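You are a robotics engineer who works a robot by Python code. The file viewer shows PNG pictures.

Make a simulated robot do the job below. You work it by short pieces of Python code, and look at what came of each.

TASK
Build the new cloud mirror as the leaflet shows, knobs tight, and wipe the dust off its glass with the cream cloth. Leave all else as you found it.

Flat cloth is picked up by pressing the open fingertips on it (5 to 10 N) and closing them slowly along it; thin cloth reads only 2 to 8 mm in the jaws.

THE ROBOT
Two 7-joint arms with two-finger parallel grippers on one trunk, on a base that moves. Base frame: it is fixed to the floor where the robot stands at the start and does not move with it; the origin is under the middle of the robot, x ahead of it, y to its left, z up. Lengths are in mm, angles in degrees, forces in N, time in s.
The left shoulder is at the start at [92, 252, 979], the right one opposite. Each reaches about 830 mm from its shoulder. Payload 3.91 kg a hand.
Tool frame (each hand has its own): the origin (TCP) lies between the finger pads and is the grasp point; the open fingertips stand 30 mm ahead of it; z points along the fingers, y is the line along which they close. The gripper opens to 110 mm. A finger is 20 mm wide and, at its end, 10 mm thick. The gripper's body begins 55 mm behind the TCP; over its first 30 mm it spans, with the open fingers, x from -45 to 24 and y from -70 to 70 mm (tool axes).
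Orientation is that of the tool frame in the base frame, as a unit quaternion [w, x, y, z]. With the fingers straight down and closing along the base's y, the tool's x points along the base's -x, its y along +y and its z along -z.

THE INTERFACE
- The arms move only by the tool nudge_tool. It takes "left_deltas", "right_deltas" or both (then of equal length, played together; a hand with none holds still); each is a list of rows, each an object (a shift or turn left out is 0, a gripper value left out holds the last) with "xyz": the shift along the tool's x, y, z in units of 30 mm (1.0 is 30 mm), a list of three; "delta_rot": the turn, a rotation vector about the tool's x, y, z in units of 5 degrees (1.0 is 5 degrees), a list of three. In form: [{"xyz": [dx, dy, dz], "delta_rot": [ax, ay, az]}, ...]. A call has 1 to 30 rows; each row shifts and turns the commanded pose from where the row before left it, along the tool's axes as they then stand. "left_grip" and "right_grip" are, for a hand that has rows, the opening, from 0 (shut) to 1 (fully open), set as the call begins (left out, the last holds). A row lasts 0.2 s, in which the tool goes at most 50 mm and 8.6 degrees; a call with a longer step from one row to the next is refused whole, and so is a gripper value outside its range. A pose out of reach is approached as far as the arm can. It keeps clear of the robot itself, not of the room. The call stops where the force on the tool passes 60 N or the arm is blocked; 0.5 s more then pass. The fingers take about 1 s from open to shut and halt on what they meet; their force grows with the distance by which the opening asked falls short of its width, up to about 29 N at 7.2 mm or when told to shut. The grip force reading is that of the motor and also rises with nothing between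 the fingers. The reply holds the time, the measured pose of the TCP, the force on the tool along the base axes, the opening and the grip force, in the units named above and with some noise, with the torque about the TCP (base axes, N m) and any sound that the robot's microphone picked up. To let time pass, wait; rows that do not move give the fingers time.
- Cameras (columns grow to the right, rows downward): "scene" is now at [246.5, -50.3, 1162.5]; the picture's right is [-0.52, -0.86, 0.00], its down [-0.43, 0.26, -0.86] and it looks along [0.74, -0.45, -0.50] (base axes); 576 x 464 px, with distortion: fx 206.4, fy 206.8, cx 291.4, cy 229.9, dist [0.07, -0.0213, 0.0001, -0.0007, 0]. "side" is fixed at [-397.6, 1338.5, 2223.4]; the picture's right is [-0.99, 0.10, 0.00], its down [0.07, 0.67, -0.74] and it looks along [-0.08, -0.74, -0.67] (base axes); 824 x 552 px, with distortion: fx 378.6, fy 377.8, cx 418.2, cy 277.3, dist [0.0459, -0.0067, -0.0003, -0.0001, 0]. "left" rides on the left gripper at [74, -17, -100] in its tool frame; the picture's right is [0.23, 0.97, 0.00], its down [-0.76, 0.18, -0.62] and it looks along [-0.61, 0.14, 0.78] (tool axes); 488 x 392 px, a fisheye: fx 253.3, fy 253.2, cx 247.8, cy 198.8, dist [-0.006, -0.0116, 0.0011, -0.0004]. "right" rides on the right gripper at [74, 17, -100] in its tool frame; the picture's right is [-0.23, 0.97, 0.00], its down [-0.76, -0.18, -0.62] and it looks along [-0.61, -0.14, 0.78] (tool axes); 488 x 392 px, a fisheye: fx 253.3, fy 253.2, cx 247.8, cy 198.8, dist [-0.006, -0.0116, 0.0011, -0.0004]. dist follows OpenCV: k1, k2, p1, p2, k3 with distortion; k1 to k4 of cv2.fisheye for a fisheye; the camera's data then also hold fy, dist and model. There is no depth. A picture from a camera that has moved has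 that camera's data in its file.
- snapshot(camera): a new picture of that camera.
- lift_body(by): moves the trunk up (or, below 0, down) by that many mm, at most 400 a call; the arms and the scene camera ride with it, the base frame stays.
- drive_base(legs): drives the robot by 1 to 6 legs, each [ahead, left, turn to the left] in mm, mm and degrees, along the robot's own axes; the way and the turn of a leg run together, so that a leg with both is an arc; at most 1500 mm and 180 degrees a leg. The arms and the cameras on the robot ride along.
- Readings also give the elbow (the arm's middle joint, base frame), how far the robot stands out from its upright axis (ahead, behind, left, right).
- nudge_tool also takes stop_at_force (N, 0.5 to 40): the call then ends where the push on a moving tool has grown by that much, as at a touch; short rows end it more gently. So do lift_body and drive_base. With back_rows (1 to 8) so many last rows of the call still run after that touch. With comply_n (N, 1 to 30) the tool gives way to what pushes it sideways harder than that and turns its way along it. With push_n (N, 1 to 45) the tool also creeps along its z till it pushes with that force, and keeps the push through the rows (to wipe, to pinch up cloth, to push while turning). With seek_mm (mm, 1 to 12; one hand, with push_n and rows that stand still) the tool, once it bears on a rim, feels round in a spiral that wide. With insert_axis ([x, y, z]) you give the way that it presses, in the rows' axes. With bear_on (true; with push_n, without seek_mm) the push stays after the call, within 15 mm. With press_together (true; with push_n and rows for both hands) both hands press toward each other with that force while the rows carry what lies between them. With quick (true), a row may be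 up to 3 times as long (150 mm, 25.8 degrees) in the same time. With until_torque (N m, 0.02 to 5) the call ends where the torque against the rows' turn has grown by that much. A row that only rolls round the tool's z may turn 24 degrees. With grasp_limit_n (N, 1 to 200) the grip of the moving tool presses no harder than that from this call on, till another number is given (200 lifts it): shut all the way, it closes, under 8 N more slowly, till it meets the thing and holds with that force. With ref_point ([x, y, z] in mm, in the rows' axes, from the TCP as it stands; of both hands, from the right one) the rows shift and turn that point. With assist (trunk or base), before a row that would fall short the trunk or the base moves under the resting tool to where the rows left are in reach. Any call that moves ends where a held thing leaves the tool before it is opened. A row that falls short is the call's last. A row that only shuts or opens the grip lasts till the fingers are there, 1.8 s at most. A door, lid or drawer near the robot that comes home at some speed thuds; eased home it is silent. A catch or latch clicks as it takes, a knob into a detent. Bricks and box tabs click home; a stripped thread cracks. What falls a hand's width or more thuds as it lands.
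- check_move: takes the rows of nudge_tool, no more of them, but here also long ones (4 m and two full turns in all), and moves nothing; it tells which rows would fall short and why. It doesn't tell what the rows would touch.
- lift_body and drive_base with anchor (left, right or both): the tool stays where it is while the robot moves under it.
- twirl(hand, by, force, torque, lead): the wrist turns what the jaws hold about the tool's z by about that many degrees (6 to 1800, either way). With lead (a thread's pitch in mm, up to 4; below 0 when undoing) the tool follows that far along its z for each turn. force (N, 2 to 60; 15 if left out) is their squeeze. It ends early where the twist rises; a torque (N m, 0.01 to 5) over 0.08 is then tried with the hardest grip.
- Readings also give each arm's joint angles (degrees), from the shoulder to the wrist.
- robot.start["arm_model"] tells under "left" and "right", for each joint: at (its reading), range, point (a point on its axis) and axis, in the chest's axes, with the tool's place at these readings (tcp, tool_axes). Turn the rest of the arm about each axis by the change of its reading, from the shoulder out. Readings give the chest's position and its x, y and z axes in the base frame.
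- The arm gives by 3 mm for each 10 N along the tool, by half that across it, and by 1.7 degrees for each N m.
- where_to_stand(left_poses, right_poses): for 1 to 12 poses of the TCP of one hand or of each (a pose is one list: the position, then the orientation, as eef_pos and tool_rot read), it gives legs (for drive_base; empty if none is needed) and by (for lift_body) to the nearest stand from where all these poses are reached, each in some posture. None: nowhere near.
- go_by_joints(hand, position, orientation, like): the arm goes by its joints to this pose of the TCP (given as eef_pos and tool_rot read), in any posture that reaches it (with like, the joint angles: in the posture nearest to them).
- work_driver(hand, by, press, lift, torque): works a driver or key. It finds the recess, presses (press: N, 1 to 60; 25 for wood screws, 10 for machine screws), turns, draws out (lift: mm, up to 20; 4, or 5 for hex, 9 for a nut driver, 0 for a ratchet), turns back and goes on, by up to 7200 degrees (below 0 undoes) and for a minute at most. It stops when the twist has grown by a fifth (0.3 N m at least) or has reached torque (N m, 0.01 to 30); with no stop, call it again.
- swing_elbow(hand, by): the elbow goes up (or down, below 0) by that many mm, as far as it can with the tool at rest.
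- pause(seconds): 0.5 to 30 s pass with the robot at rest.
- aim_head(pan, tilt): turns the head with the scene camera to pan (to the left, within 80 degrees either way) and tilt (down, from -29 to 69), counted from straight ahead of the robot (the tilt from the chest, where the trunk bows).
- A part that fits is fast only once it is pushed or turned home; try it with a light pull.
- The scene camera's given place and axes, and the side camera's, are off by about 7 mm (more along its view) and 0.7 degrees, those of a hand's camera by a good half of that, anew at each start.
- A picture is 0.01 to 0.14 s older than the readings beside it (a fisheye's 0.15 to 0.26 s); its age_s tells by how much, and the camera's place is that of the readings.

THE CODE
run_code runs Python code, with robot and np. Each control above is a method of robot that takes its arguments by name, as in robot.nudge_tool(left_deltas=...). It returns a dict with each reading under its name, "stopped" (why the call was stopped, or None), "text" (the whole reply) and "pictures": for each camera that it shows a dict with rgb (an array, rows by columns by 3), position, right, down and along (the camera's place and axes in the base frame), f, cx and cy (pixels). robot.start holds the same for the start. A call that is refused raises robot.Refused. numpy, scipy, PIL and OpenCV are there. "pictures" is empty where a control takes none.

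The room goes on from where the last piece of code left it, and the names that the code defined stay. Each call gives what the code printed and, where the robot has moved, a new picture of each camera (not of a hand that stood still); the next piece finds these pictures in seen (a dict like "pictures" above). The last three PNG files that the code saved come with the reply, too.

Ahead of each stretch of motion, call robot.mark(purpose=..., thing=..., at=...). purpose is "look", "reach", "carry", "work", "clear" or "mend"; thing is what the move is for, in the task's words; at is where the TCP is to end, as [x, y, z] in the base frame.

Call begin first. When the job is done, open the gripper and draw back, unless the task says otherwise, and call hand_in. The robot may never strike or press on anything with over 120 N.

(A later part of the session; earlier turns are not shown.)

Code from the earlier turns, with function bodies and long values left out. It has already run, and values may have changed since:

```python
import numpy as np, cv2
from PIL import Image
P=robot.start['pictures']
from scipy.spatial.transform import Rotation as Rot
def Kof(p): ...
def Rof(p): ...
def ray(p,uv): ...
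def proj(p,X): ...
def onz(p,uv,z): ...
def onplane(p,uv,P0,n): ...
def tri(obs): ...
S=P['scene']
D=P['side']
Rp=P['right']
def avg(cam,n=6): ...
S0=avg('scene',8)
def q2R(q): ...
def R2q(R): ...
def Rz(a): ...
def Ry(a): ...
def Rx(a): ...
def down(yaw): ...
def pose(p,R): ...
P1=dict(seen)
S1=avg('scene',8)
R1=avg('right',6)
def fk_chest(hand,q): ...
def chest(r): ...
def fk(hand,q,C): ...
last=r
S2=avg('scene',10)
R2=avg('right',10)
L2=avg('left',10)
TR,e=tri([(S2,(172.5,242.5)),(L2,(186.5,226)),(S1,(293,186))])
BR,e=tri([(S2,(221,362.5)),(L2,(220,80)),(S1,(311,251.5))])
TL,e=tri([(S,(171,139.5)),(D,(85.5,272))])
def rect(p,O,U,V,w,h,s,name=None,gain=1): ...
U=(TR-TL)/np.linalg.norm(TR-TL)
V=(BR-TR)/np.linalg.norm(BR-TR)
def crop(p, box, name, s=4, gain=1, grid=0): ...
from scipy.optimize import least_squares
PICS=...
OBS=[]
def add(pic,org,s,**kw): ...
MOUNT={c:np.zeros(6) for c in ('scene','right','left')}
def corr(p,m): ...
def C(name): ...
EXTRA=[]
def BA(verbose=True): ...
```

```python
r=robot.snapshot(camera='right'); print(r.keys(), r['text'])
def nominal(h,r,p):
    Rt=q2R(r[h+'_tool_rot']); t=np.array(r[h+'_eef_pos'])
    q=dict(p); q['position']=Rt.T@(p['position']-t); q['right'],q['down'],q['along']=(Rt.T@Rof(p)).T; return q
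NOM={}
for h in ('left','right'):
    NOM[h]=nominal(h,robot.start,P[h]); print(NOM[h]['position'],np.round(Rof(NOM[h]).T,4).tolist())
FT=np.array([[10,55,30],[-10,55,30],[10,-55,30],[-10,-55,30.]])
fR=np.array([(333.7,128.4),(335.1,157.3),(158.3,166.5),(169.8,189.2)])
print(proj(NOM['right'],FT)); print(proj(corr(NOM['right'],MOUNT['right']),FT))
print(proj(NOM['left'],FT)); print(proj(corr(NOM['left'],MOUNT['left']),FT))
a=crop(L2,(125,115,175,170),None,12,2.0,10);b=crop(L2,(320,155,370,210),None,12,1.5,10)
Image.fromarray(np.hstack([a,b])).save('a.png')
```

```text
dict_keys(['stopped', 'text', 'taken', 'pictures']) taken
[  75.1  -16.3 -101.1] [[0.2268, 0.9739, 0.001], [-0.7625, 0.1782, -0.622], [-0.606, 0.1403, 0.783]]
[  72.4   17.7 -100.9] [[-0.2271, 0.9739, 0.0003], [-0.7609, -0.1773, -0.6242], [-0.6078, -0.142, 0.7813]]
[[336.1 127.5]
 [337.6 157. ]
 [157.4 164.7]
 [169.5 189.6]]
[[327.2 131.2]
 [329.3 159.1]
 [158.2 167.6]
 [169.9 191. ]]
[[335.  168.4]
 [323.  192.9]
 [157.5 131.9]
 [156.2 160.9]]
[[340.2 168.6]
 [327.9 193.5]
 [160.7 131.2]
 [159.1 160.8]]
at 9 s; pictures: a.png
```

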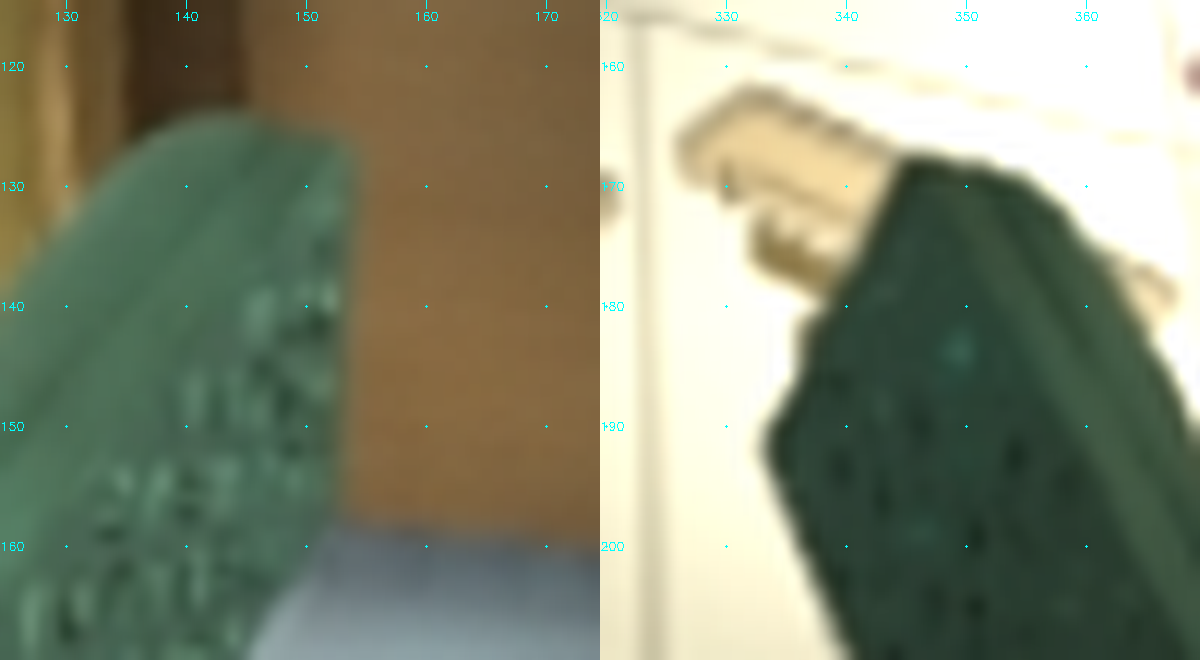

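```python
for h,p in (('left',L2),('right',R2)):
    n=nominal(h,last,p); print(n['position'],np.round(Rof(n).T,4).tolist())
    for k in ('position','right','down','along'): NOM[h][k]=(NOM[h][k]+n[k])/2
print([robot.snapshot(camera='right')['pictures']['right']['position'] for i in range(4)])
fL=np.array([(344.5,166.8),(333,191.5),(154.5,126),(152.7,157)])
EXTRA[:]=[lambda M,X:((proj(corr(NOM['right'],M['right']),FT)-fR)/0.8).ravel(), lambda M,X:((proj(corr(NOM['left'],M['left']),FT)-fL)/0.8).ravel(),
 lambda M,X:np.r_[(X['tipR']-X['footR'])[:2],(X['tipL']-X['footL'])[:2],X['tipR'][2]-X['tipL'][2]]/0.3,
 lambda M,X:np.array([X[k][2]-X['sRb'][2] for k in ('sRf','sLb','sLf','rBR','rFR')])/0.2]
X=BA()
for h,f in (('right',fR),('left',fL)): print(proj(corr(NOM[h],MOUNT[h]),FT)-f)
```

```text
[ 74.9 -16.2 -99.6] [[0.2269, 0.9739, -0.0009], [-0.7625, 0.1771, -0.6223], [-0.6059, 0.1419, 0.7828]]
[  72.8   16.2 -100.6] [[-0.2244, 0.9745, 0.0006], [-0.7637, -0.1754, -0.6212], [-0.6053, -0.1399, 0.7836]]
[array([ 699.1, -866.4, 1290.9]), array([ 699.1, -866.4, 1290.9]), array([ 699.1, -866.4, 1290.9]), array([ 699.1, -866.4, 1290.9])]
scene [-0.34, 0.81, 22.56, 0.31, -0.37, 0.23] [1.38, 1.9, 1.34, 0.13, 0.09, 0.11]
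right [0.98, 0.18, -3.15, -0.09, 0.07, 0.38] [0.46, 0.46, 0.72, 0.13, 0.11, 0.07]
left [-1.87, 1.65, 10.94, 0.45, -0.26, -0.14] [0.49, 0.46, 0.69, 0.15, 0.14, 0.11]
hA [ 845.5 -900.6  847.4] [1.2 1.  2.3] {'S2': 0.3, 'R2': 0.1, 'L2': 0.2}
hB [ 983.7 -921.1  846.8] [1.7 1.2 2.6] {'S2': 0.2, 'R2': 0.0, 'L2': 0.1}
Abl [ 855.5 -880.7  848.7] [1.5 1.  3. ] {'S2': 0.3, 'R2': 0.2}
Afl [ 823.9 -889.3  850.1] [1.5 1.1 3.3] {'S2': 1.0, 'R2': 0.4}
Afr [ 841.3 -943.9  848.7] [1.2 1.1 2.5] {'S2': 0.2, 'R2': 0.2, 'L2': 0.2}
Abr [ 872.8 -934.3  848.6] [1.3 1.1 2.4] {'S2': 0.1, 'R2': 0.3, 'L2': 0.5}
matFR [ 743.7 -980.   820.7] [1.  1.  1.9] {'S2': 0.2, 'R2': 0.1, 'L2': 0.4, 'R1': 0.5, 'S1': 0.5, 'R0': 0.5}
matBL [1000.5 -665.6  822. ] [2.9 1.9 2.9] {'S2': 0.2, 'S1': 0.1, 'S0': 0.2}
tipR [ 661.3 -900.9  872.3] [0.9 0.8 1.4] {'S2': 0.2, 'R2': 0.5, 'L2': 0.1, 'R1': 0.5, 'S1': 0.3, 'R0': 0.8, 'S0': 0.4}
footR [ 661.1 -900.9  840.4] [0.9 0.8 1.5] {'S2': 0.3, 'L2': 0.1, 'R1': 0.7, 'S1': 0.5, 'R0': 0.6, 'S0': 0.2}
sRb [ 666.7 -884.2  838.9] [1.  0.8 1.2] {'S2': 0.2, 'R2': 0.1, 'L2': 0.3, 'R1': 0.4, 'R0': 0.5}
sRf [ 654.9 -884.3  838.9] [1.  0.9 1.2] {'S2': 0.4, 'R2': 0.3, 'L2': 0.1, 'R1': 0.5, 'R0': 0.4}
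tnR [ 731.4 -722.3  852.7] [1.  1.  1.6] {'S2': 1.0, 'R2': 0.5, 'L2': 0.1}
tnL [ 731.4 -709.1  854.4] [1.  1.  1.6] {'S2': 0.5, 'R2': 0.1, 'L2': 0.5}
sLb [ 657.1 -613.1  838.9] [1.  0.9 1.2] {'S2': 0.1, 'L2': 0.3, 'R1': 0.4}
sLf [ 645.1 -614.2  838.9] [1.1 0.9 1.2] {'S2': 0.1, 'R1': 0.2}
rBR [ 625.1 -804.4  838.9] [1.  1.1 1.2] {'S2': 0.3, 'R1': 0.5, 'S1': 0.4, 'R0': 0.1, 'S0': 0.3}
rFR [ 576.8 -805.9  838.9] [1.  1.1 1.2] {'S2': 0.4, 'R1': 0.7, 'S1': 0.2, 'R0': 0.5}
matFL [ 726.9 -680.   820.7] [1.1 1.1 1.9] {'S2': 0.3, 'L2': 0.3, 'R1': 0.2, 'S1': 0.5, 'S0': 0.2}
deskFR [  541.8 -1111.6   817.8] [1.2 2.9 2.3] {'S2': 0.4, 'S1': 0.4, 'R0': 0.3, 'S0': 0.1}
tipL [ 650.8 -596.8  872.2] [1.3 1.  1.5] {'R1': 0.7, 'S1': 0.5, 'S0': 0.8}
footL [ 650.8 -596.8  839.7] [1.3 1.  1.9] {'R1': 0.2, 'S1': 0.1, 'S0': 0.3}
[[-0.5 -0. ]
 [-0.1 -0. ]
 [-0.3 -0.7]
 [ 0.2  1. ]]
[[ 0.6 -0.8]
 [-1.   1. ]
 [ 0.2 -0.2]
 [ 0.6  0.4]]
at 9 s; pictures: none, as the robot has not moved
```

```python
import inspect
PRI={'scene':np.array([5,5,18,.5,.5,.5]),'right':np.array([2.5,2.5,9,.3,.3,.3]),'left':np.array([2.5,2.5,9,.3,.3,.3])}
def BA(verbose=True,only=None):
    from collections import Counter
    cnt=Counter(o[1] for o in OBS); names=[n for n in cnt if cnt[n]>1]
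    X0=[tri([(C(o[0]),o[2]) for o in OBS if o[1]==n])[0] for n in names]
    cams=list(MOUNT)
    by={k:[o for o in OBS if o[0]==k and o[1] in names] for k in PICS}
    def f(x):
        M={c:x[6*i:6*i+6] for i,c in enumerate(cams)}; X=dict(zip(names,x[18:].reshape(-1,3)))
        res=[]
        for k,os_ in by.items():
            if not os_: continue
            p=corr(PICS[k][1],M[PICS[k][0]])
            res.append(((proj(p,np.array([X[o[1]] for o in os_]))-np.array([o[2] for o in os_]))/0.4).ravel())
        for c in cams: res.append(M[c]/PRI[c])
        for e in EXTRA: res.append(np.atleast_1d(e(M,X)))
        return np.concatenate(res)
    sol=least_squares(f,np.r_[np.concatenate([MOUNT[c] for c in cams]),np.ravel(X0)],loss='soft_l1',f_scale=2)
    cov=np.linalg.inv(sol.jac.T@sol.jac); sd=np.sqrt(np.diag(cov))
    for i,c in enumerate(cams):
        MOUNT[c]=sol.x[6*i:6*i+6]; print(c,np.round(MOUNT[c],2).tolist(),np.round(sd[6*i:6*i+6],2).tolist())
    X=dict(zip(names,sol.x[18:].reshape(-1,3)))
    if verbose:
        for i,n in enumerate(names):
            if only is None or n in only: print(n,X[n],sd[18+3*i:21+3*i],{o[0]:round(float(np.linalg.norm(proj(C(o[0]),X[n])-o[2])),1) for o in OBS if o[1]==n})
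    return X
X=BA(only=['tipR','tipL','sRb','tnR','tnL','matFR','hA','hB'])
def grid_rect(p,O,U,V,w,h,s,gain=1.6,step=20,labels=(0,0,1,1)):
    a=rect(p,O,U,V,w,h,s,None,gain).copy(); u0,v0,su,sv=labels
    for u in range(0,int(w),step):
        cv2.putText(a,str(int(u0+su*u)),(int(u*s)-10,10),0,.33,(0,255,255),1)
        for v in range(0,int(h),step): cv2.circle(a,(int(u*s),int(v*s)),1,(255,0,0),-1)
    for v in range(0,int(h),step): cv2.putText(a,str(int(v0+sv*v)),(0,int(v*s)+4),0,.33,(0,255,255),1)
    return a
yaw=3.2; U=Rz(yaw)@[1,0,0]; N=Rz(yaw)@[0,1,0]; tn=(X['tnR']+X['tnL'])/2
def mv(name,off,gain=1.6):
    O=tn+N*off-20*U; O[2]=1100
    return grid_rect(C(name),O,U,[0,0,-1],310,300,2.5,gain,20,(-20,1100,1,-1))
Image.fromarray(np.vstack([np.hstack([mv('S2',6),mv('L2',6)]),np.hstack([mv('S0',6,1.2),mv('R2',-6)])])).save('a.png')
```

```text
scene [-0.48, 0.93, 22.86, 0.31, -0.36, 0.22] [1.38, 1.9, 1.35, 0.13, 0.09, 0.11]
right [0.97, 0.18, -3.18, -0.1, 0.08, 0.38] [0.46, 0.46, 0.73, 0.13, 0.11, 0.07]
left [-1.86, 1.64, 11.13, 0.46, -0.27, -0.14] [0.49, 0.46, 0.7, 0.15, 0.14, 0.11]
hA [ 845.5 -900.6  847.4] [1.2 1.  2.3] {'S2': 0.3, 'R2': 0.1, 'L2': 0.2}
hB [ 983.8 -921.1  846.7] [1.7 1.2 2.6] {'S2': 0.2, 'R2': 0.0, 'L2': 0.1}
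matFR [ 743.8 -980.   820.7] [1.  1.  1.9] {'S2': 0.2, 'R2': 0.1, 'L2': 0.4, 'R1': 0.5, 'S1': 0.5, 'R0': 0.5}
tipR [ 661.3 -900.9  872.2] [0.9 0.8 1.5] {'S2': 0.2, 'R2': 0.5, 'L2': 0.1, 'R1': 0.5, 'S1': 0.3, 'R0': 0.8, 'S0': 0.4}
sRb [ 666.8 -884.2  838.9] [1.  0.8 1.2] {'S2': 0.2, 'R2': 0.1, 'L2': 0.2, 'R1': 0.4, 'R0': 0.5}
tnR [ 731.4 -722.3  852.8] [1.  1.  1.6] {'S2': 1.0, 'R2': 0.5, 'L2': 0.1}
tnL [ 731.4 -709.1  854.4] [1.  1.  1.6] {'S2': 0.5, 'R2': 0.1, 'L2': 0.5}
tipL [ 650.9 -596.8  872.2] [1.3 1.  1.5] {'R1': 0.7, 'S1': 0.5, 'S0': 0.8}
at 9 s; pictures: a.png
```

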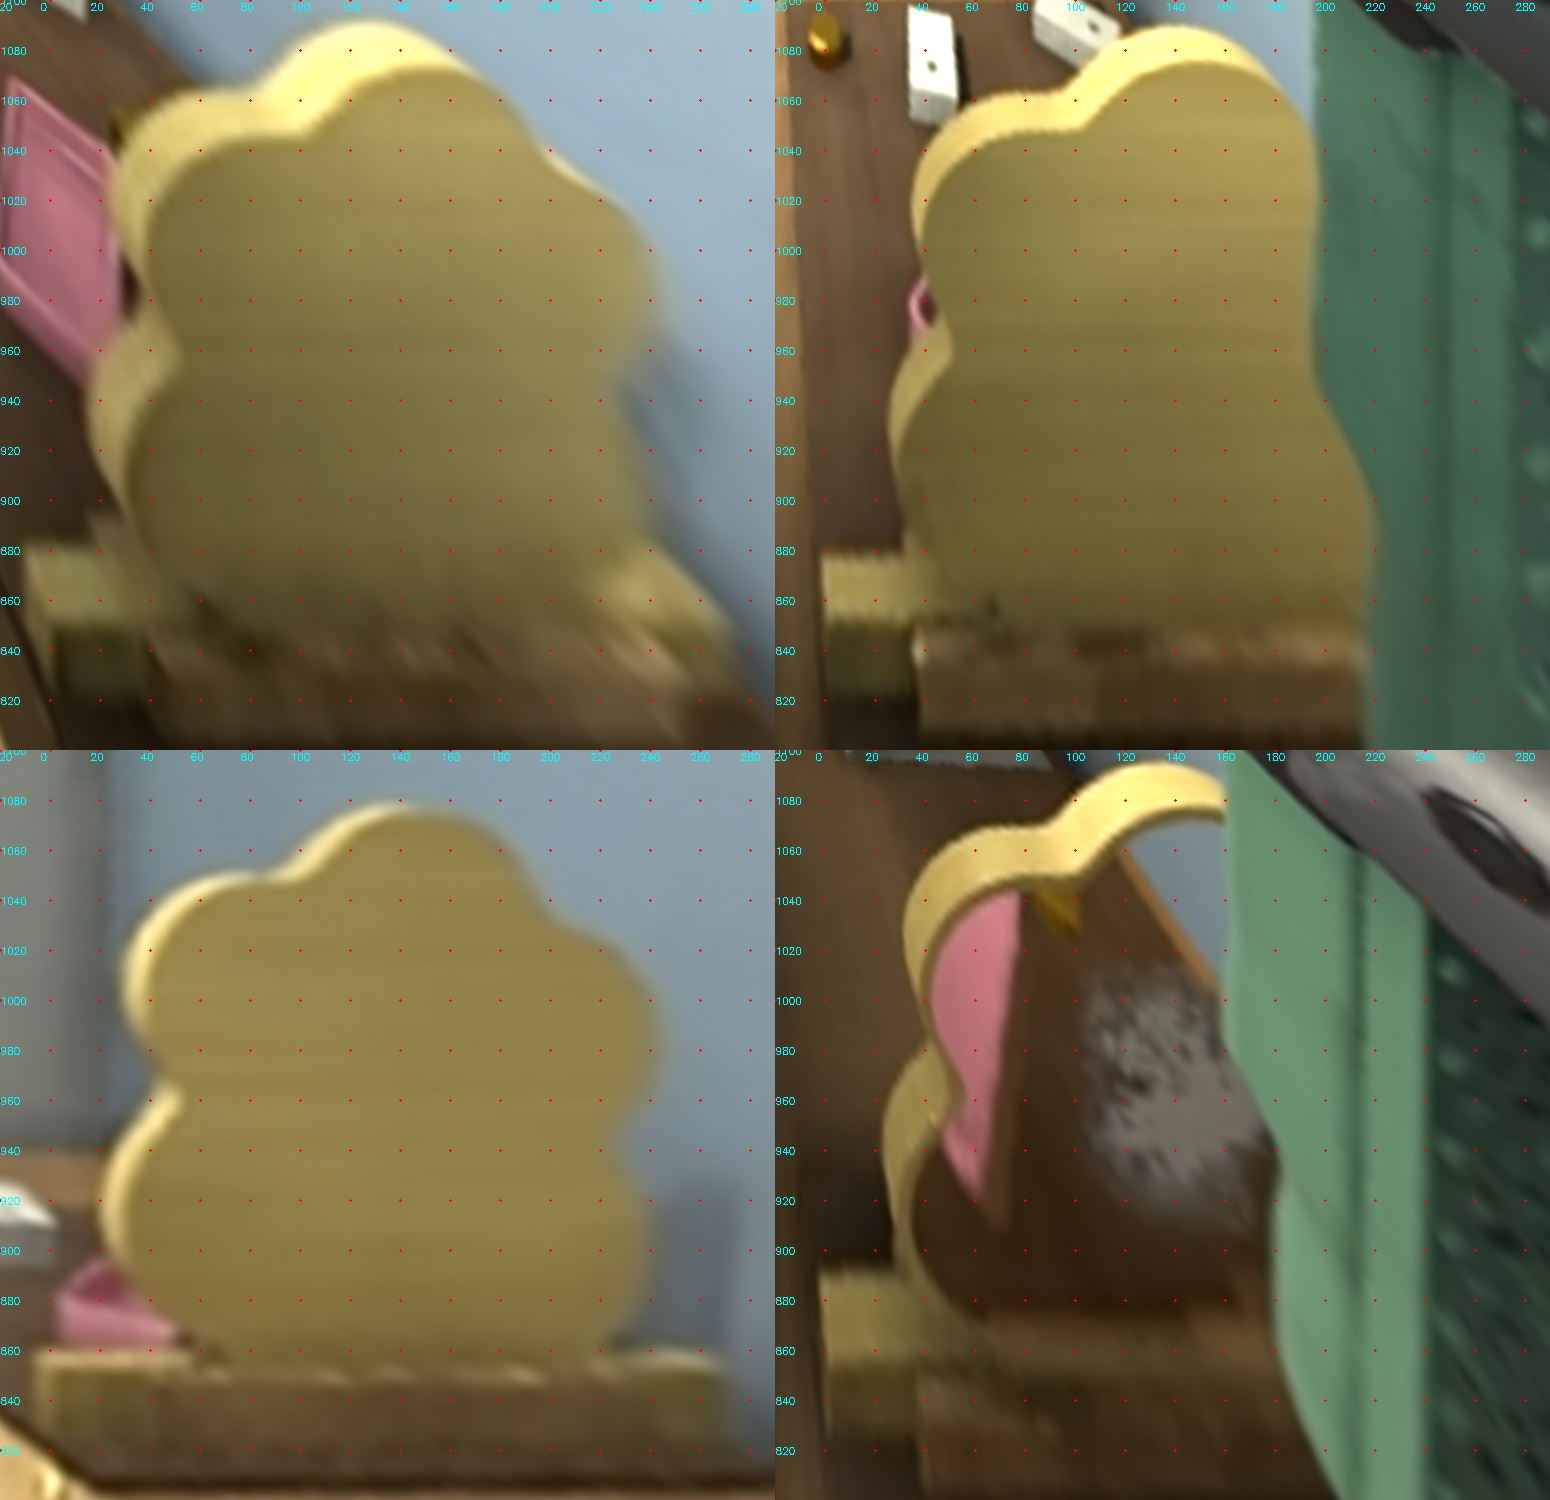

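```python
from scipy.spatial.transform import Slerp
def cur(h): return np.array(last[h+'_eef_pos'],float), q2R(last[h+'_tool_rot'])
def plan(h,wps,step=35,astep=7,n=None,blend=25,start=None):
    p0,R0=start if start else cur(h)
    Ps=[p0]+[np.array(w[0],float) for w in wps]; Rs=[R0]
    for w in wps: Rs.append(w[1] if w[1] is not None else Rs[-1])
    c=[0]
    for i in range(len(wps)):
        c.append(c[-1]+max(np.linalg.norm(Ps[i+1]-Ps[i])/step,np.degrees(Rot.from_matrix(Rs[i].T@Rs[i+1]).magnitude())/astep,1e-3))
    c=np.array(c); N=n or max(1,int(np.ceil(c[-1]*1.15)))
    u=np.arange(N+1)/N
    if N>=4:
        a=0.13; v=np.minimum(1,np.minimum(np.linspace(0,1,1001),np.linspace(1,0,1001))/a+0.15); s=np.cumsum(v); s=(s-s[0])/(s[-1]-s[0]); u=np.interp(u,np.linspace(0,1,1001),s)
    t=np.clip(u*c[-1],0,c[-1]); sl=Slerp(c,Rot.from_matrix(Rs)); Ps=np.array(Ps)
    def pos(t): return np.stack([np.interp(t,c,Ps[:,k]) for k in range(3)],-1)
    w=np.minimum(blend/step,np.minimum(t,c[-1]-t))
    pp=np.mean([pos(t+w*k) for k in np.linspace(-1,1,9)],0); RR=sl(t).as_matrix()
    return torows(pp,RR)
def torows(pp,RR):
    rows=[]
    for i in range(len(pp)-1):
        d=RR[i].T@(pp[i+1]-pp[i]); rv=np.degrees(Rot.from_matrix(RR[i].T@RR[i+1]).as_rotvec())
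        rows.append({'xyz':(d/30).tolist(),'delta_rot':(rv/5).tolist()})
    return rows
def show(r,h):
    R=q2R(r[h+'_tool_rot'])
    print(h,'t',r['time'],'stop:',r['stopped'],'pos',r[h+'_eef_pos'],'yaw %.1f'%np.degrees(np.arctan2(-R[0,1],R[1,1])),'z',np.round(R[:,2],3).tolist(),'F',r[h+'_force'],'T',r[h+'_torque'],'open',r[h+'_opening'],'gf',r[h+'_grasp_force'])
    print('   q',r[h+'_joint angles'],'elbow',r[h+'_elbow'])
    known=('time','left_','right_','trunk','robot x','stands','chest','head')
    for l in r['text'].split('\n'):
        if not l.startswith(known): print('   !',l)
def nudge(h,rows,grip=None,**kw):
    global last
    a={h+'_deltas':rows}
    if grip is not None: a[h+'_grip']=grip/110
    last=robot.nudge_tool(**a,**kw); show(last,h); return last
def chk(h,rows):
    t=robot.check_move(**{h+'_deltas':rows})['text']; return t
def go(h,wps,grip=None,step=35,astep=7,n=None,blend=25,hold=0,**kw):
    rows=plan(h,wps,step,astep,n,blend)+[{}]*hold
    t=chk(h,rows)
    if 'every row is in reach' not in t: raise Exception(t)
    return nudge(h,rows,grip,**kw)
def snap(cam,name,n=5):
    PICS[name]=(cam,avg(cam,n)); POSE[name]=dict(last); return C(name)
POSE={}
mc=tn+135*U; print(mc)
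slot=np.array([656.0,-748.9])
print(chk('right',plan('right',[((mc[0],mc[1],1135),down(3.2)),((mc[0],mc[1],1045),None),((mc[0],mc[1],1120),None),((656,-749,1120),down(-88)),((656,-749,1045),None)],n=20)))
robot.mark(purpose='reach',thing='new cloud mirror',at=[mc[0],mc[1],1045])
go('right',[((mc[0]-8,mc[1]-15,1160),down(3.2)),((mc[0],mc[1],1120),None)],grip=50)
```

```text
[ 866.2 -708.2  853.6]
every row is in reach
right t 11.1 stop: None pos [865.8, -706.6, 1119.5] yaw 3.2 z [-0.006, -0.0, -1.0] F [-0.3, 0.1, -0.9] T [-0.05, 0.01, 0.01] open 49.9 gf 0.1
   q [-32.8, 143.5, 59.4, 86.6, 118.0, -84.6, 38.0] elbow [617.4, -890.1, 1325.5]
   ! right joints allow a turn about the tool's z of: [130.0, -210.0]
at 11 s; pictures: scene, right, side
```

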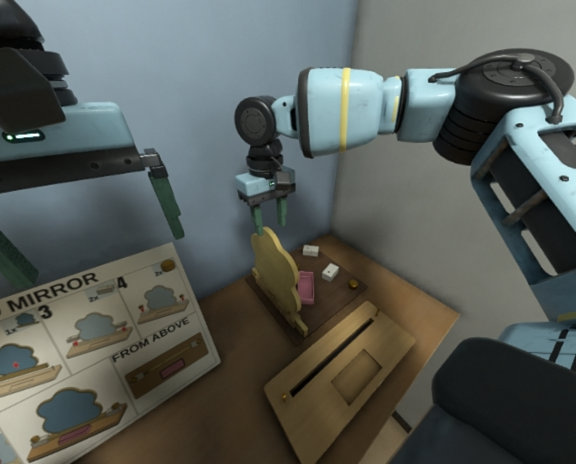

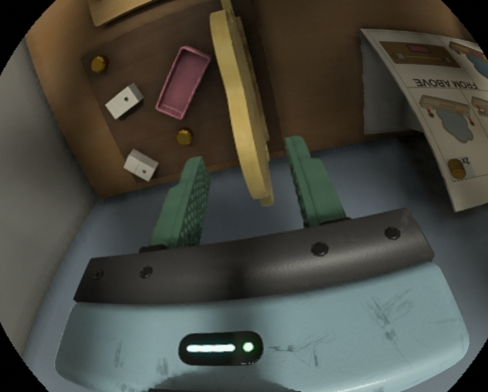

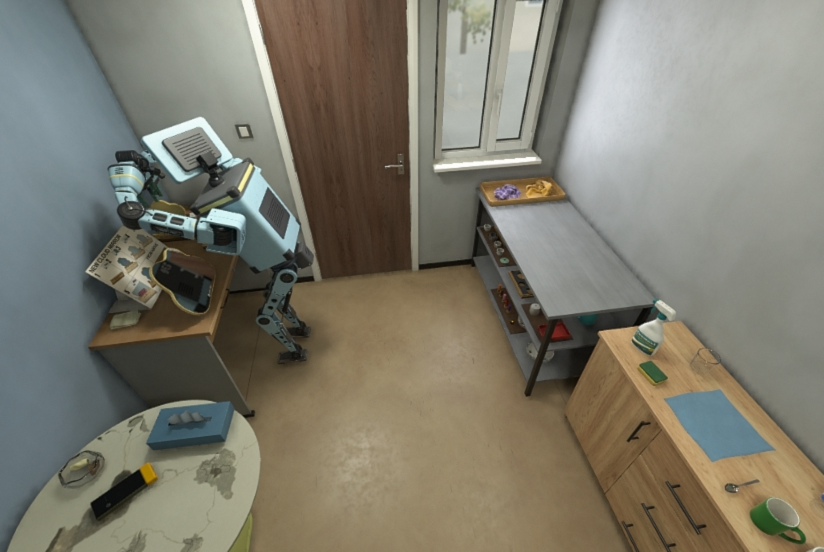

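```python
p=snap('right','R3')
n=nominal('right',last,PICS['R3'][1]); print(n['position'],np.round(Rof(n).T,4).tolist())
print(seen['right']['position'],PICS['R3'][1]['position'], last['pictures'].keys())
OUT=np.array([(0,821),(0,853),(65,853),(50,863),(38,880),(31,900),(30,915),(35,935),(44,950),(51,959),(42,980),(38,1000),(41,1018),(50,1033),(65,1044),(85,1049),(102,1048),(112,1060),(128,1071),(147,1075),(165,1072),(182,1060),(197,1038),(220,1025),(238,1005),(244,982),(240,962),(227,943),(240,915),(240,885),(222,856),(270,853),(270,821)],float)
def overlay(p,box,s,polys,name,gain=1.8,grid=10):
    a=crop(p,box,None,s,gain,grid).copy()
    for k,Xs in enumerate(polys):
        uv=(proj(p,np.array(Xs).reshape(-1,3))-box[:2]+.5)*s
        col=[(255,0,0),(0,255,0),(0,128,255),(255,0,255)][k%4]
        if len(uv)==1: cv2.circle(a,tuple(np.round(uv[0]).astype(int)),3,col,1)
        else: cv2.polylines(a,[np.round(uv*16).astype(np.int32)],True,col,1,cv2.LINE_AA,4)
    if name: Image.fromarray(a).save(name)
    return a
def mir(off): return np.array([[tn[0],tn[1],0]+u*U+off*N+[0,0,z] for u,z in OUT])
overlay(p,(190,0,310,215),6,[mir(6),mir(-6)],'a.png')
crop(p,(70,20,225,195),'b.png',7,1.8,10)
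```

```text
[  72.1   18.1 -100.6] [[-0.2293, 0.9734, -0.0004], [-0.7616, -0.1797, -0.6227], [-0.6061, -0.1424, 0.7825]]
[ 793.4 -692.5 1220.5] [ 793.4 -692.5 1220.5] dict_keys([])
at 11 s; pictures: a.png, b.png
```

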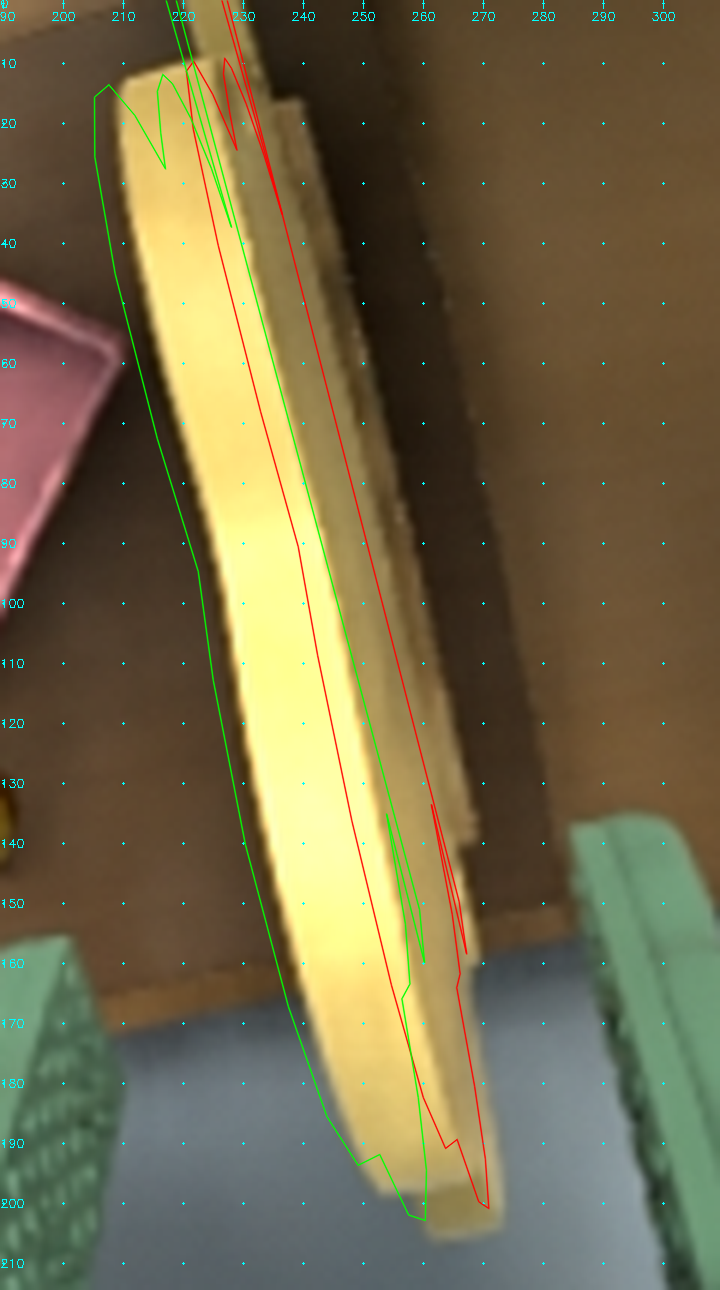

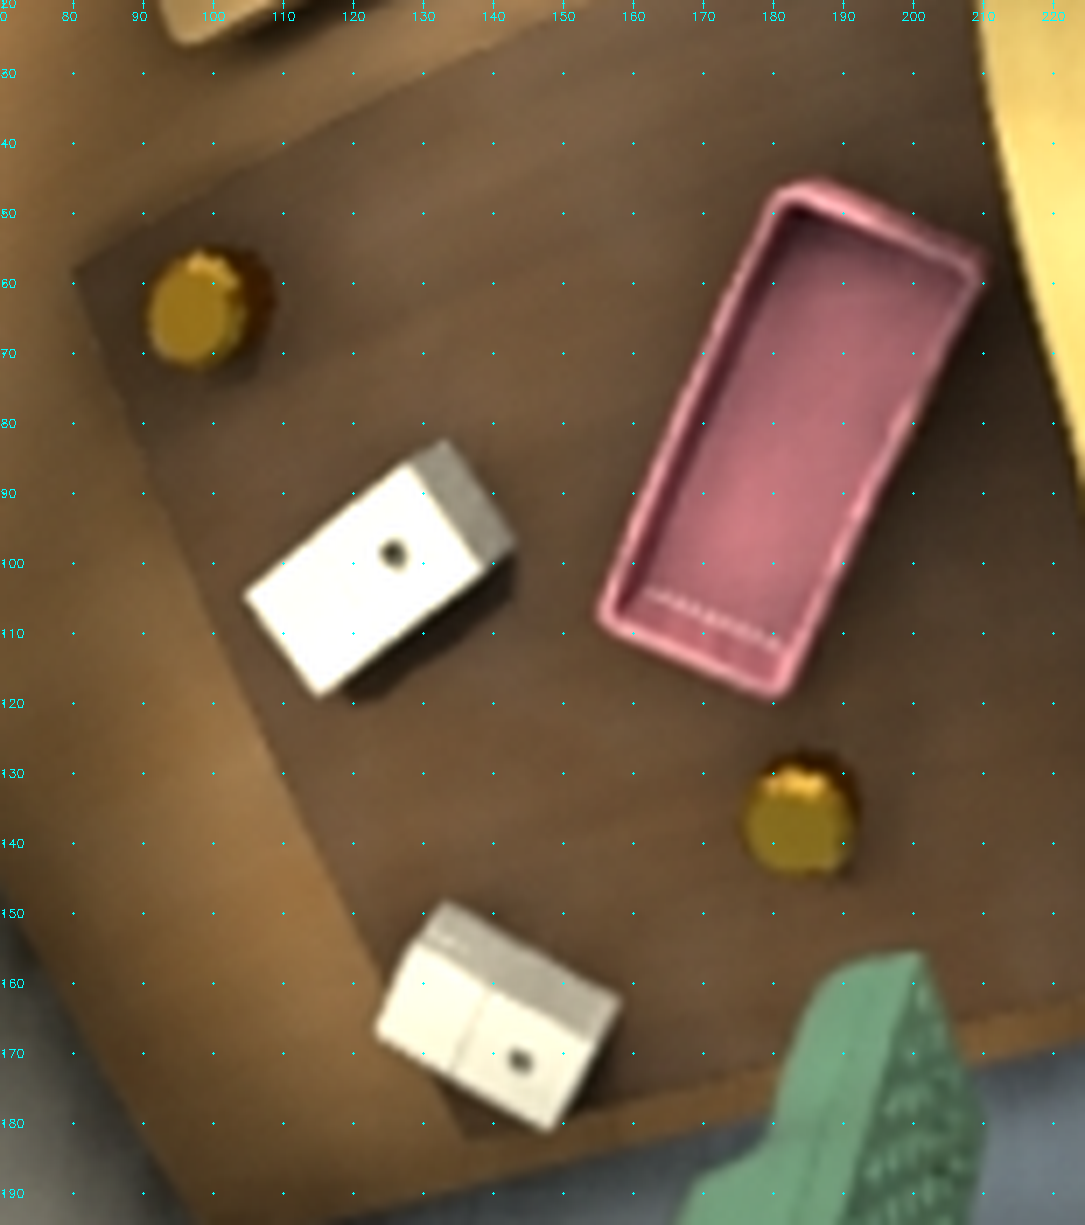

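```python
RAW={k:v[1] for k,v in PICS.items()}
POSE.update({'R0':robot.start,'R1':{'right_eef_pos':[446.8,-423.4,1189.8],'right_tool_rot':[.001,.001,1,.001]},
 'R2':{'right_eef_pos':[772.35,-882.65,1190.5],'right_tool_rot':[.002,.001,1,.001]},'L2':{'left_eef_pos':[757.25,-467.1,1242.85],'left_tool_rot':[.001,-.0005,1,.001]}})
for k in ('R0','R1','R2','R3'):
    n=nominal('right',POSE[k],RAW[k]); print(k,n['position'],np.round(Rof(n).T,4).tolist())
print(P1['right']['position'],R1['position'])
def fromtool(h,r,p):
    Rt=q2R(r[h+'_tool_rot']); t=np.array(r[h+'_eef_pos'],float); q=dict(p)
    q['position']=t+Rt@NOM[h]['position']; q['right'],q['down'],q['along']=(Rt@Rof(NOM[h])).T; return q
add('R3',(70,20),7,hA=(393,553),hB=(519,1060),Afl=(408,463),Abl=(484,566),Abr=(318,697),Afr=(244,596),matFR=(72,270),matBR=(465,1140),B1=(420,942),B2=(585,1042),B3=(548,1132),B4=(374,1029),kA=(190,317),kB=(797,829),
  d1=(782,187),d2=(985,270),d3=(783,701),d4=(594,618))
add('R2',(185,0),6,matBR=(306,1110),B1=(332,966),B2=(468,1036),B3=(413,1102),B4=(281,1027),kA=(193,468),kB=(641,878),d1=(688,422),d2=(831,511),d3=(654,795),d4=(522,728))
add('S2',(235,215),8,B3=(553,240),B4=(672,250),d4=(626,455),d1=(631,673),kA=(944,549))
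add('L2',(10,0),6,kA=(235,347),B4=(210,787))
for mode in ('cam','tool'):
    for k in POSE:
        c=PICS[k][0]; PICS[k]=(c,RAW[k] if mode=='cam' else fromtool(c,POSE[k],RAW[k]))
    X=BA(verbose=(mode=='tool'))
    print(mode,{k:round(float(np.sqrt(np.mean([np.sum((proj(C(k),X[o[1]])-o[2])**2) for o in OBS if o[0]==k and o[1] in X]))),2) for k in PICS})
tn=(X['tnR']+X['tnL'])/2
overlay(C('R3'),(190,0,310,215),6,[mir(6),mir(-6)],'a.png');
```

```text
R0 [  72.4   17.7 -100.9] [[-0.2271, 0.9739, 0.0003], [-0.7609, -0.1773, -0.6242], [-0.6078, -0.142, 0.7813]]
R1 [ 70.8  16.8 -99.4] [[-0.2252, 0.9743, -0.0025], [-0.7634, -0.1781, -0.6209], [-0.6054, -0.1379, 0.7839]]
R2 [  72.9   16.3 -100.7] [[-0.2244, 0.9745, 0.0006], [-0.7637, -0.1754, -0.6212], [-0.6053, -0.1399, 0.7836]]
R3 [  72.1   18.1 -100.6] [[-0.2293, 0.9734, -0.0004], [-0.7616, -0.1797, -0.6227], [-0.6061, -0.1424, 0.7825]]
[ 375.8 -406.7 1289.1] [ 375.8 -406.7 1289.1]
scene [-2.17, 3.14, 23.21, 0.21, -0.32, 0.16] [1.3, 1.79, 1.28, 0.13, 0.09, 0.1]
right [0.32, 0.81, -3.07, 0.15, 0.25, 0.52] [0.42, 0.4, 0.72, 0.1, 0.1, 0.06]
left [-2.69, 1.85, 11.15, 0.54, 0.03, 0.02] [0.4, 0.43, 0.68, 0.13, 0.1, 0.1]
cam {'S1': 0.38, 'S2': 0.51, 'R1': 0.55, 'R2': 0.41, 'L2': 0.3, 'R0': 0.61, 'S0': 0.45, 'R3': 0.34}
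scene [-1.69, 2.29, 23.95, 0.32, -0.44, 0.29] [1.31, 1.77, 1.28, 0.13, 0.09, 0.1]
right [-0.56, 0.47, -3.34, -0.01, 0.57, 0.45] [0.42, 0.39, 0.72, 0.09, 0.1, 0.06]
left [-2.88, 1.05, 11.19, 0.23, 0.1, -0.04] [0.4, 0.42, 0.68, 0.13, 0.1, 0.09]
hA [ 847.  -898.1  846.7] [0.9 0.9 1.7] {'S2': 0.4, 'R2': 0.1, 'L2': 0.2, 'R3': 0.2}
hB [ 985.3 -918.1  846.3] [1.4 1.2 2. ] {'S2': 0.4, 'R2': 0.2, 'L2': 0.2, 'R3': 0.1}
Abl [ 857.3 -877.7  846.2] [1.  0.9 2. ] {'S2': 0.4, 'R2': 0.2, 'R3': 0.3}
Afl [ 827.2 -887.1  846.6] [1.  0.9 1.9] {'S2': 0.6, 'R2': 1.0, 'R3': 0.3}
Afr [ 843.7 -941.9  846.2] [0.9 1.1 1.8] {'S2': 0.4, 'R2': 0.2, 'L2': 0.5, 'R3': 0.4}
Abr [ 874.8 -931.8  846.9] [1.  1.1 1.8] {'S2': 0.3, 'R2': 0.3, 'L2': 0.3, 'R3': 0.2}
matFR [ 745.8 -978.4  817.9] [0.9 1.  1.6] {'S2': 0.2, 'R2': 0.5, 'L2': 0.4, 'R1': 0.1, 'S1': 0.5, 'R0': 0.7, 'R3': 0.3}
matBL [1002.6 -664.   819.9] [2.9 1.8 2.7] {'S2': 0.2, 'S1': 0.1, 'S0': 0.2}
tipR [ 662.8 -899.4  869.7] [0.8 0.7 1.2] {'S2': 0.3, 'R2': 0.2, 'L2': 0.2, 'R1': 0.5, 'S1': 0.2, 'R0': 0.3, 'S0': 0.5}
footR [ 662.7 -899.4  837.8] [0.8 0.8 1.3] {'S2': 0.3, 'L2': 0.0, 'R1': 0.1, 'S1': 0.5, 'R0': 0.3, 'S0': 0.1}
sRb [ 668.1 -882.2  836.7] [0.8 0.8 1.1] {'S2': 0.2, 'R2': 0.1, 'L2': 0.2, 'R1': 0.3, 'R0': 0.2}
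sRf [ 656.3 -882.3  836.7] [0.8 0.8 1.1] {'S2': 0.3, 'R2': 0.0, 'L2': 0.2, 'R1': 0.2, 'R0': 0.2}
tnR [ 732.2 -719.7  853.4] [0.9 0.8 1.5] {'S2': 0.8, 'R2': 0.6, 'L2': 0.1}
tnL [ 732.1 -706.5  855.2] [0.8 0.8 1.5] {'S2': 0.3, 'R2': 0.0, 'L2': 0.3}
sLb [ 658.5 -611.9  836.7] [0.9 0.8 1.1] {'S2': 0.2, 'L2': 0.3, 'R1': 0.8}
sLf [ 646.6 -613.2  836.7] [1.  0.9 1.1] {'S2': 0.3, 'R1': 0.5}
rBR [ 626.6 -803.1  836.7] [0.9 1.  1.1] {'S2': 0.2, 'R1': 0.2, 'S1': 0.3, 'R0': 0.4, 'S0': 0.4}
rFR [ 578.3 -804.8  836.7] [0.9 1.  1.1] {'S2': 0.2, 'R1': 0.2, 'S1': 0.3, 'R0': 0.2}
matFL [ 728.5 -678.5  819.1] [1.  1.  1.8] {'S2': 0.3, 'L2': 0.3, 'R1': 0.4, 'S1': 0.5, 'S0': 0.2}
deskFR [  543.9 -1110.8   813.9] [1.2 2.9 2.2] {'S2': 0.6, 'S1': 0.3, 'R0': 0.8, 'S0': 0.2}
tipL [ 653.4 -596.9  869.7] [1.2 1.  1.2] {'R1': 0.6, 'S1': 0.4, 'S0': 0.9}
footL [ 653.4 -596.9  836.4] [1.2 1.  1.7] {'R1': 0.2, 'S1': 0.2, 'S0': 0.3}
matBR [1022.5 -963.6  818.2] [1.9 1.5 2.9] {'R3': 0.1, 'R2': 0.1}
B1 [ 948.2 -934.3  842.8] [1.4 1.3 2.4] {'R3': 0.4, 'R2': 0.5}
B2 [ 981.6 -894.2  852.5] [1.5 1.1 2.4] {'R3': 0.2, 'R2': 0.2}
B3 [1009.7 -919.7  845.2] [1.6 1.2 2.3] {'R3': 0.1, 'R2': 0.1, 'S2': 0.1}
B4 [ 966.7 -957.   847.2] [1.4 1.3 2.1] {'R3': 0.5, 'R2': 0.1, 'S2': 0.6, 'L2': 0.2}
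kA [ 773.6 -934.   838.2] [0.9 1.1 2. ] {'R3': 0.9, 'R2': 0.4, 'S2': 0.5, 'L2': 0.5}
kB [ 942.2 -825.7  838.8] [1.3 0.9 2.5] {'R3': 0.1, 'R2': 0.2}
d1 [ 792.5 -788.1  843.9] [0.9 0.8 2.2] {'R3': 0.7, 'R2': 1.4, 'S2': 1.0}
d2 [ 822.  -749.5  849.5] [0.8 0.7 2.3] {'R3': 0.3, 'R2': 0.4}
d3 [ 908.1 -817.5  846. ] [1.2 0.9 2.4] {'R3': 0.3, 'R2': 0.3}
d4 [ 876.7 -855.3  846.5] [1.  0.9 1.9] {'R3': 0.2, 'R2': 0.1, 'S2': 0.3}
tool {'S1': 0.35, 'S2': 0.43, 'R1': 0.41, 'R2': 0.45, 'L2': 0.28, 'R0': 0.44, 'S0': 0.44, 'R3': 0.38}
at 11 s; pictures: a.png
```

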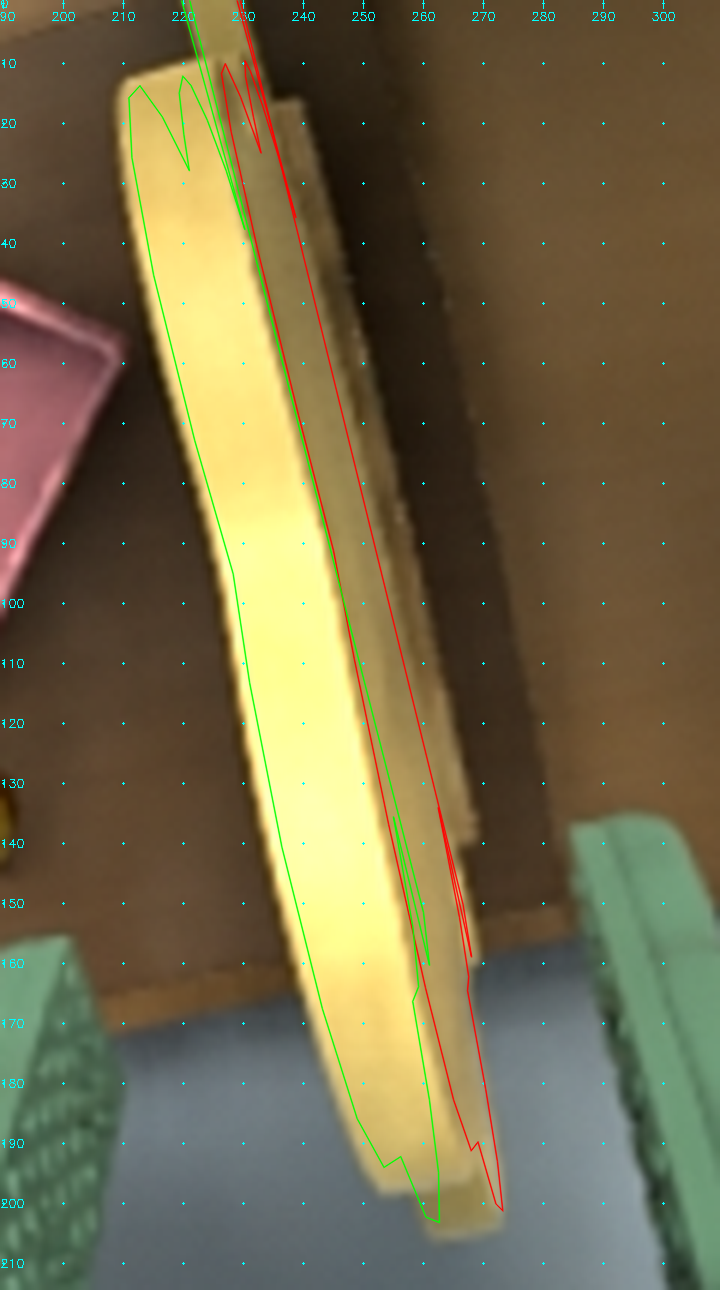

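```python
def snap(cam,name,n=5):
    RAW[name]=avg(cam,n)
    if cam in ('left','right'):
        POSE[name]=dict(last); PICS[name]=(cam,fromtool(cam,last,RAW[name]))
    else: PICS[name]=(cam,RAW[name])
    return C(name)
go('right',[((867,-706.8,1045),down(3.1))],step=25)
nudge('right',[{}],grip=0)
nudge('right',[{}]*3)
G_m=cur('right')
```

```text
right t 12.3 stop: None pos [867.3, -708.2, 1046.1] yaw 3.2 z [0.006, 0.0, -1.0] F [0.5, -0.3, 0.4] T [0.02, -0.02, 0.0] open 49.9 gf 0.0
   q [-38.0, 142.4, 55.8, 90.9, 113.3, -75.5, 40.2] elbow [625.6, -892.7, 1301.1]
   ! right joints allow a turn about the tool's z of: [130.0, -210.0]
right t 13.0 stop: None pos [867.1, -707.9, 1046.2] yaw 3.2 z [0.004, 0.004, -1.0] F [-0.7, 1.2, -0.1] T [0.14, 0.03, -0.02] open 12.4 gf 29.4
   q [-38.0, 142.4, 55.9, 90.9, 113.4, -75.4, 40.2] elbow [625.6, -892.7, 1301.1]
   ! right joints allow a turn about the tool's z of: [130.0, -210.0]
right t 13.7 stop: None pos [867.1, -708.1, 1046.1] yaw 3.2 z [0.004, 0.004, -1.0] F [-0.4, 0.2, 0.1] T [0.12, 0.03, -0.02] open 12.5 gf 29.5
   q [-38.1, 142.3, 55.9, 90.9, 113.4, -75.4, 40.2] elbow [625.6, -892.7, 1301.1]
   ! right joints allow a turn about the tool's z of: [130.0, -210.0]
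at 14 s; pictures: scene, right, side
```

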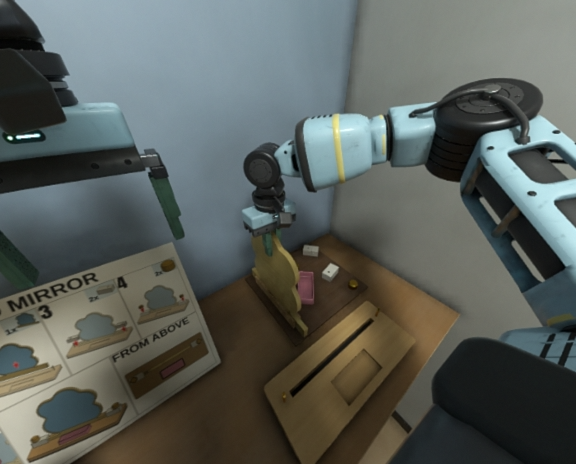

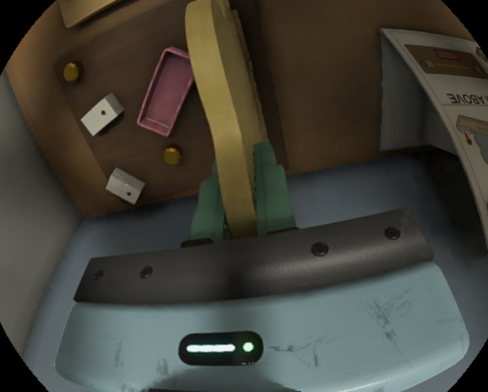

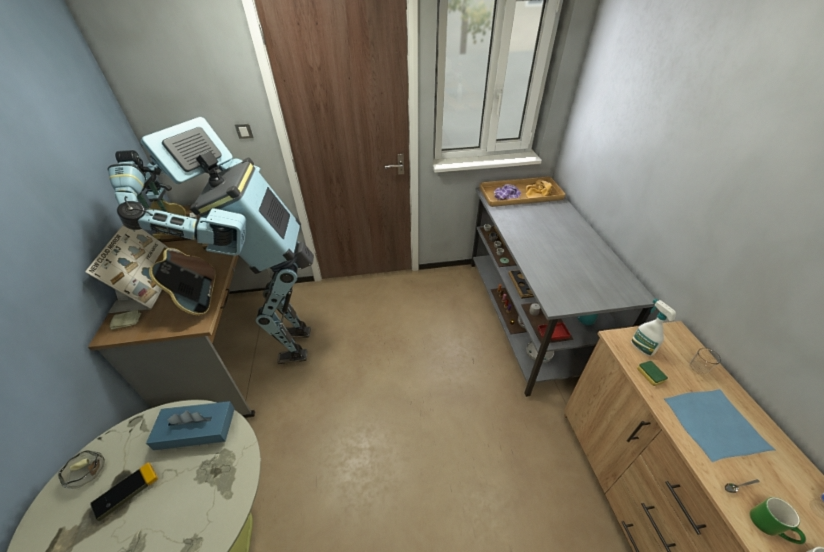

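```python
snap('right','R4')
CMD={'right':(np.array([867.4,-708.4,1045.6]),Ry(-0.33)@down(3.15)),'left':cur('left')}
def apply(pose_,rows):
    p,R=pose_; p=p.copy()
    for r in rows:
        p=p+R@np.array(r.get('xyz',[0,0,0]))*30; R=R@Rot.from_rotvec(np.radians(5*np.array(r.get('delta_rot',[0,0,0.])))).as_matrix()
    return p,R
def go(h,wps,grip=None,step=35,astep=7,n=None,blend=25,hold=0,**kw):
    rows=plan(h,wps,step,astep,n,blend,start=CMD[h])+[{}]*hold
    t=chk(h,rows)
    if 'every row is in reach' not in t: raise Exception(t)
    r=nudge(h,rows,grip,**kw)
    CMD[h]=apply(CMD[h],rows) if not(r['stopped'] or 'push_n' in kw or 'comply_n' in kw) else cur(h)
    return r
robot.mark(purpose='carry',thing='new cloud mirror',at=[657,-747,1050])
Rpl=Rz(-91.15)@Ry(-0.25)@down(3.15)
go('right',[((867.4,-708.2,1085),None)],step=15)
```

```text
right t 14.9 stop: None pos [866.8, -708.8, 1085.8] yaw 3.2 z [0.004, 0.0, -1.0] F [-0.1, -0.1, -5.8] T [-0.01, -0.02, -0.01] open 12.5 gf 29.4
   q [-34.5, 142.8, 57.0, 89.2, 116.1, -79.7, 38.9] elbow [624.4, -892.1, 1317.1]
   ! right joints allow a turn about the tool's z of: [130.0, -210.0]
at 15 s; pictures: scene, right, side
```

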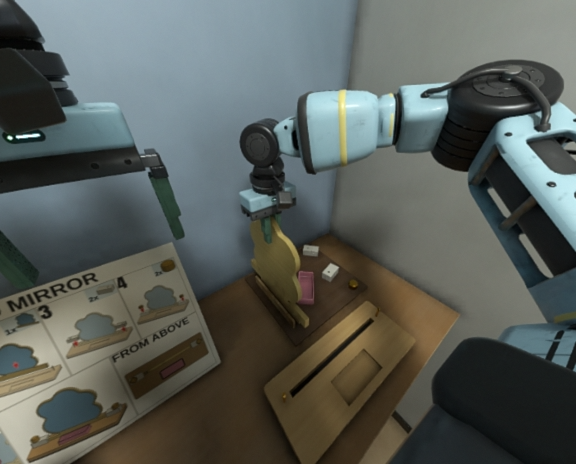

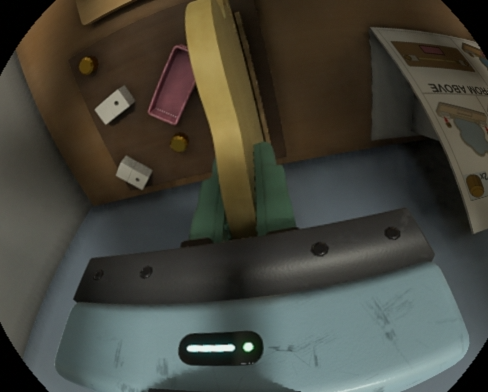

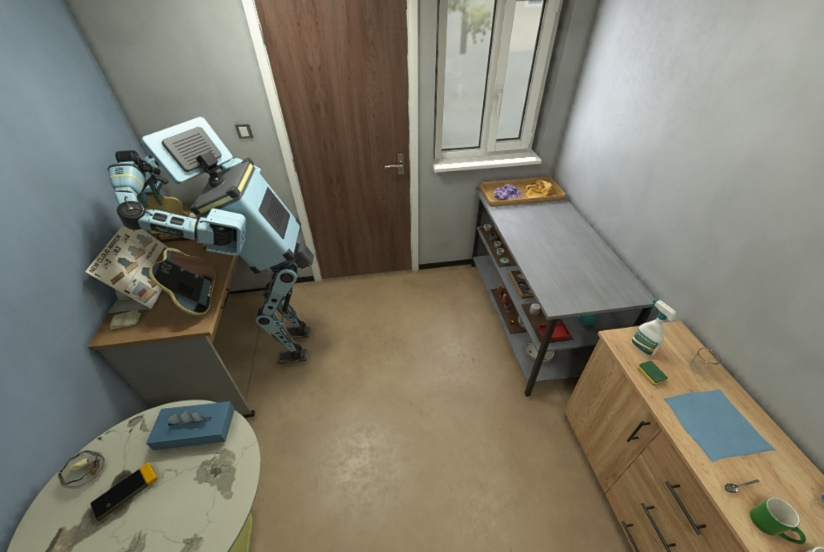

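```python
snap('right','R5');snap('left','L5');snap('scene','S5')
go('right',[((860,-709,1120),None),((662,-747,1120),Rpl),((657.4,-747.4,1073),None)],step=30,astep=6)
```

```text
right t 19.6 stop: None pos [655.9, -747.2, 1073.9] yaw -87.7 z [-0.007, -0.002, -1.0] F [-0.3, -0.4, -5.2] T [0.02, 0.01, 0.0] open 12.5 gf 29.4
   q [-6.0, 119.0, 38.4, 136.1, 112.9, -76.7, 147.4] elbow [485.5, -992.8, 1321.1]
   ! right joints allow a turn about the tool's z of: [40.0, -320.0]
at 20 s; pictures: scene, right, side
```

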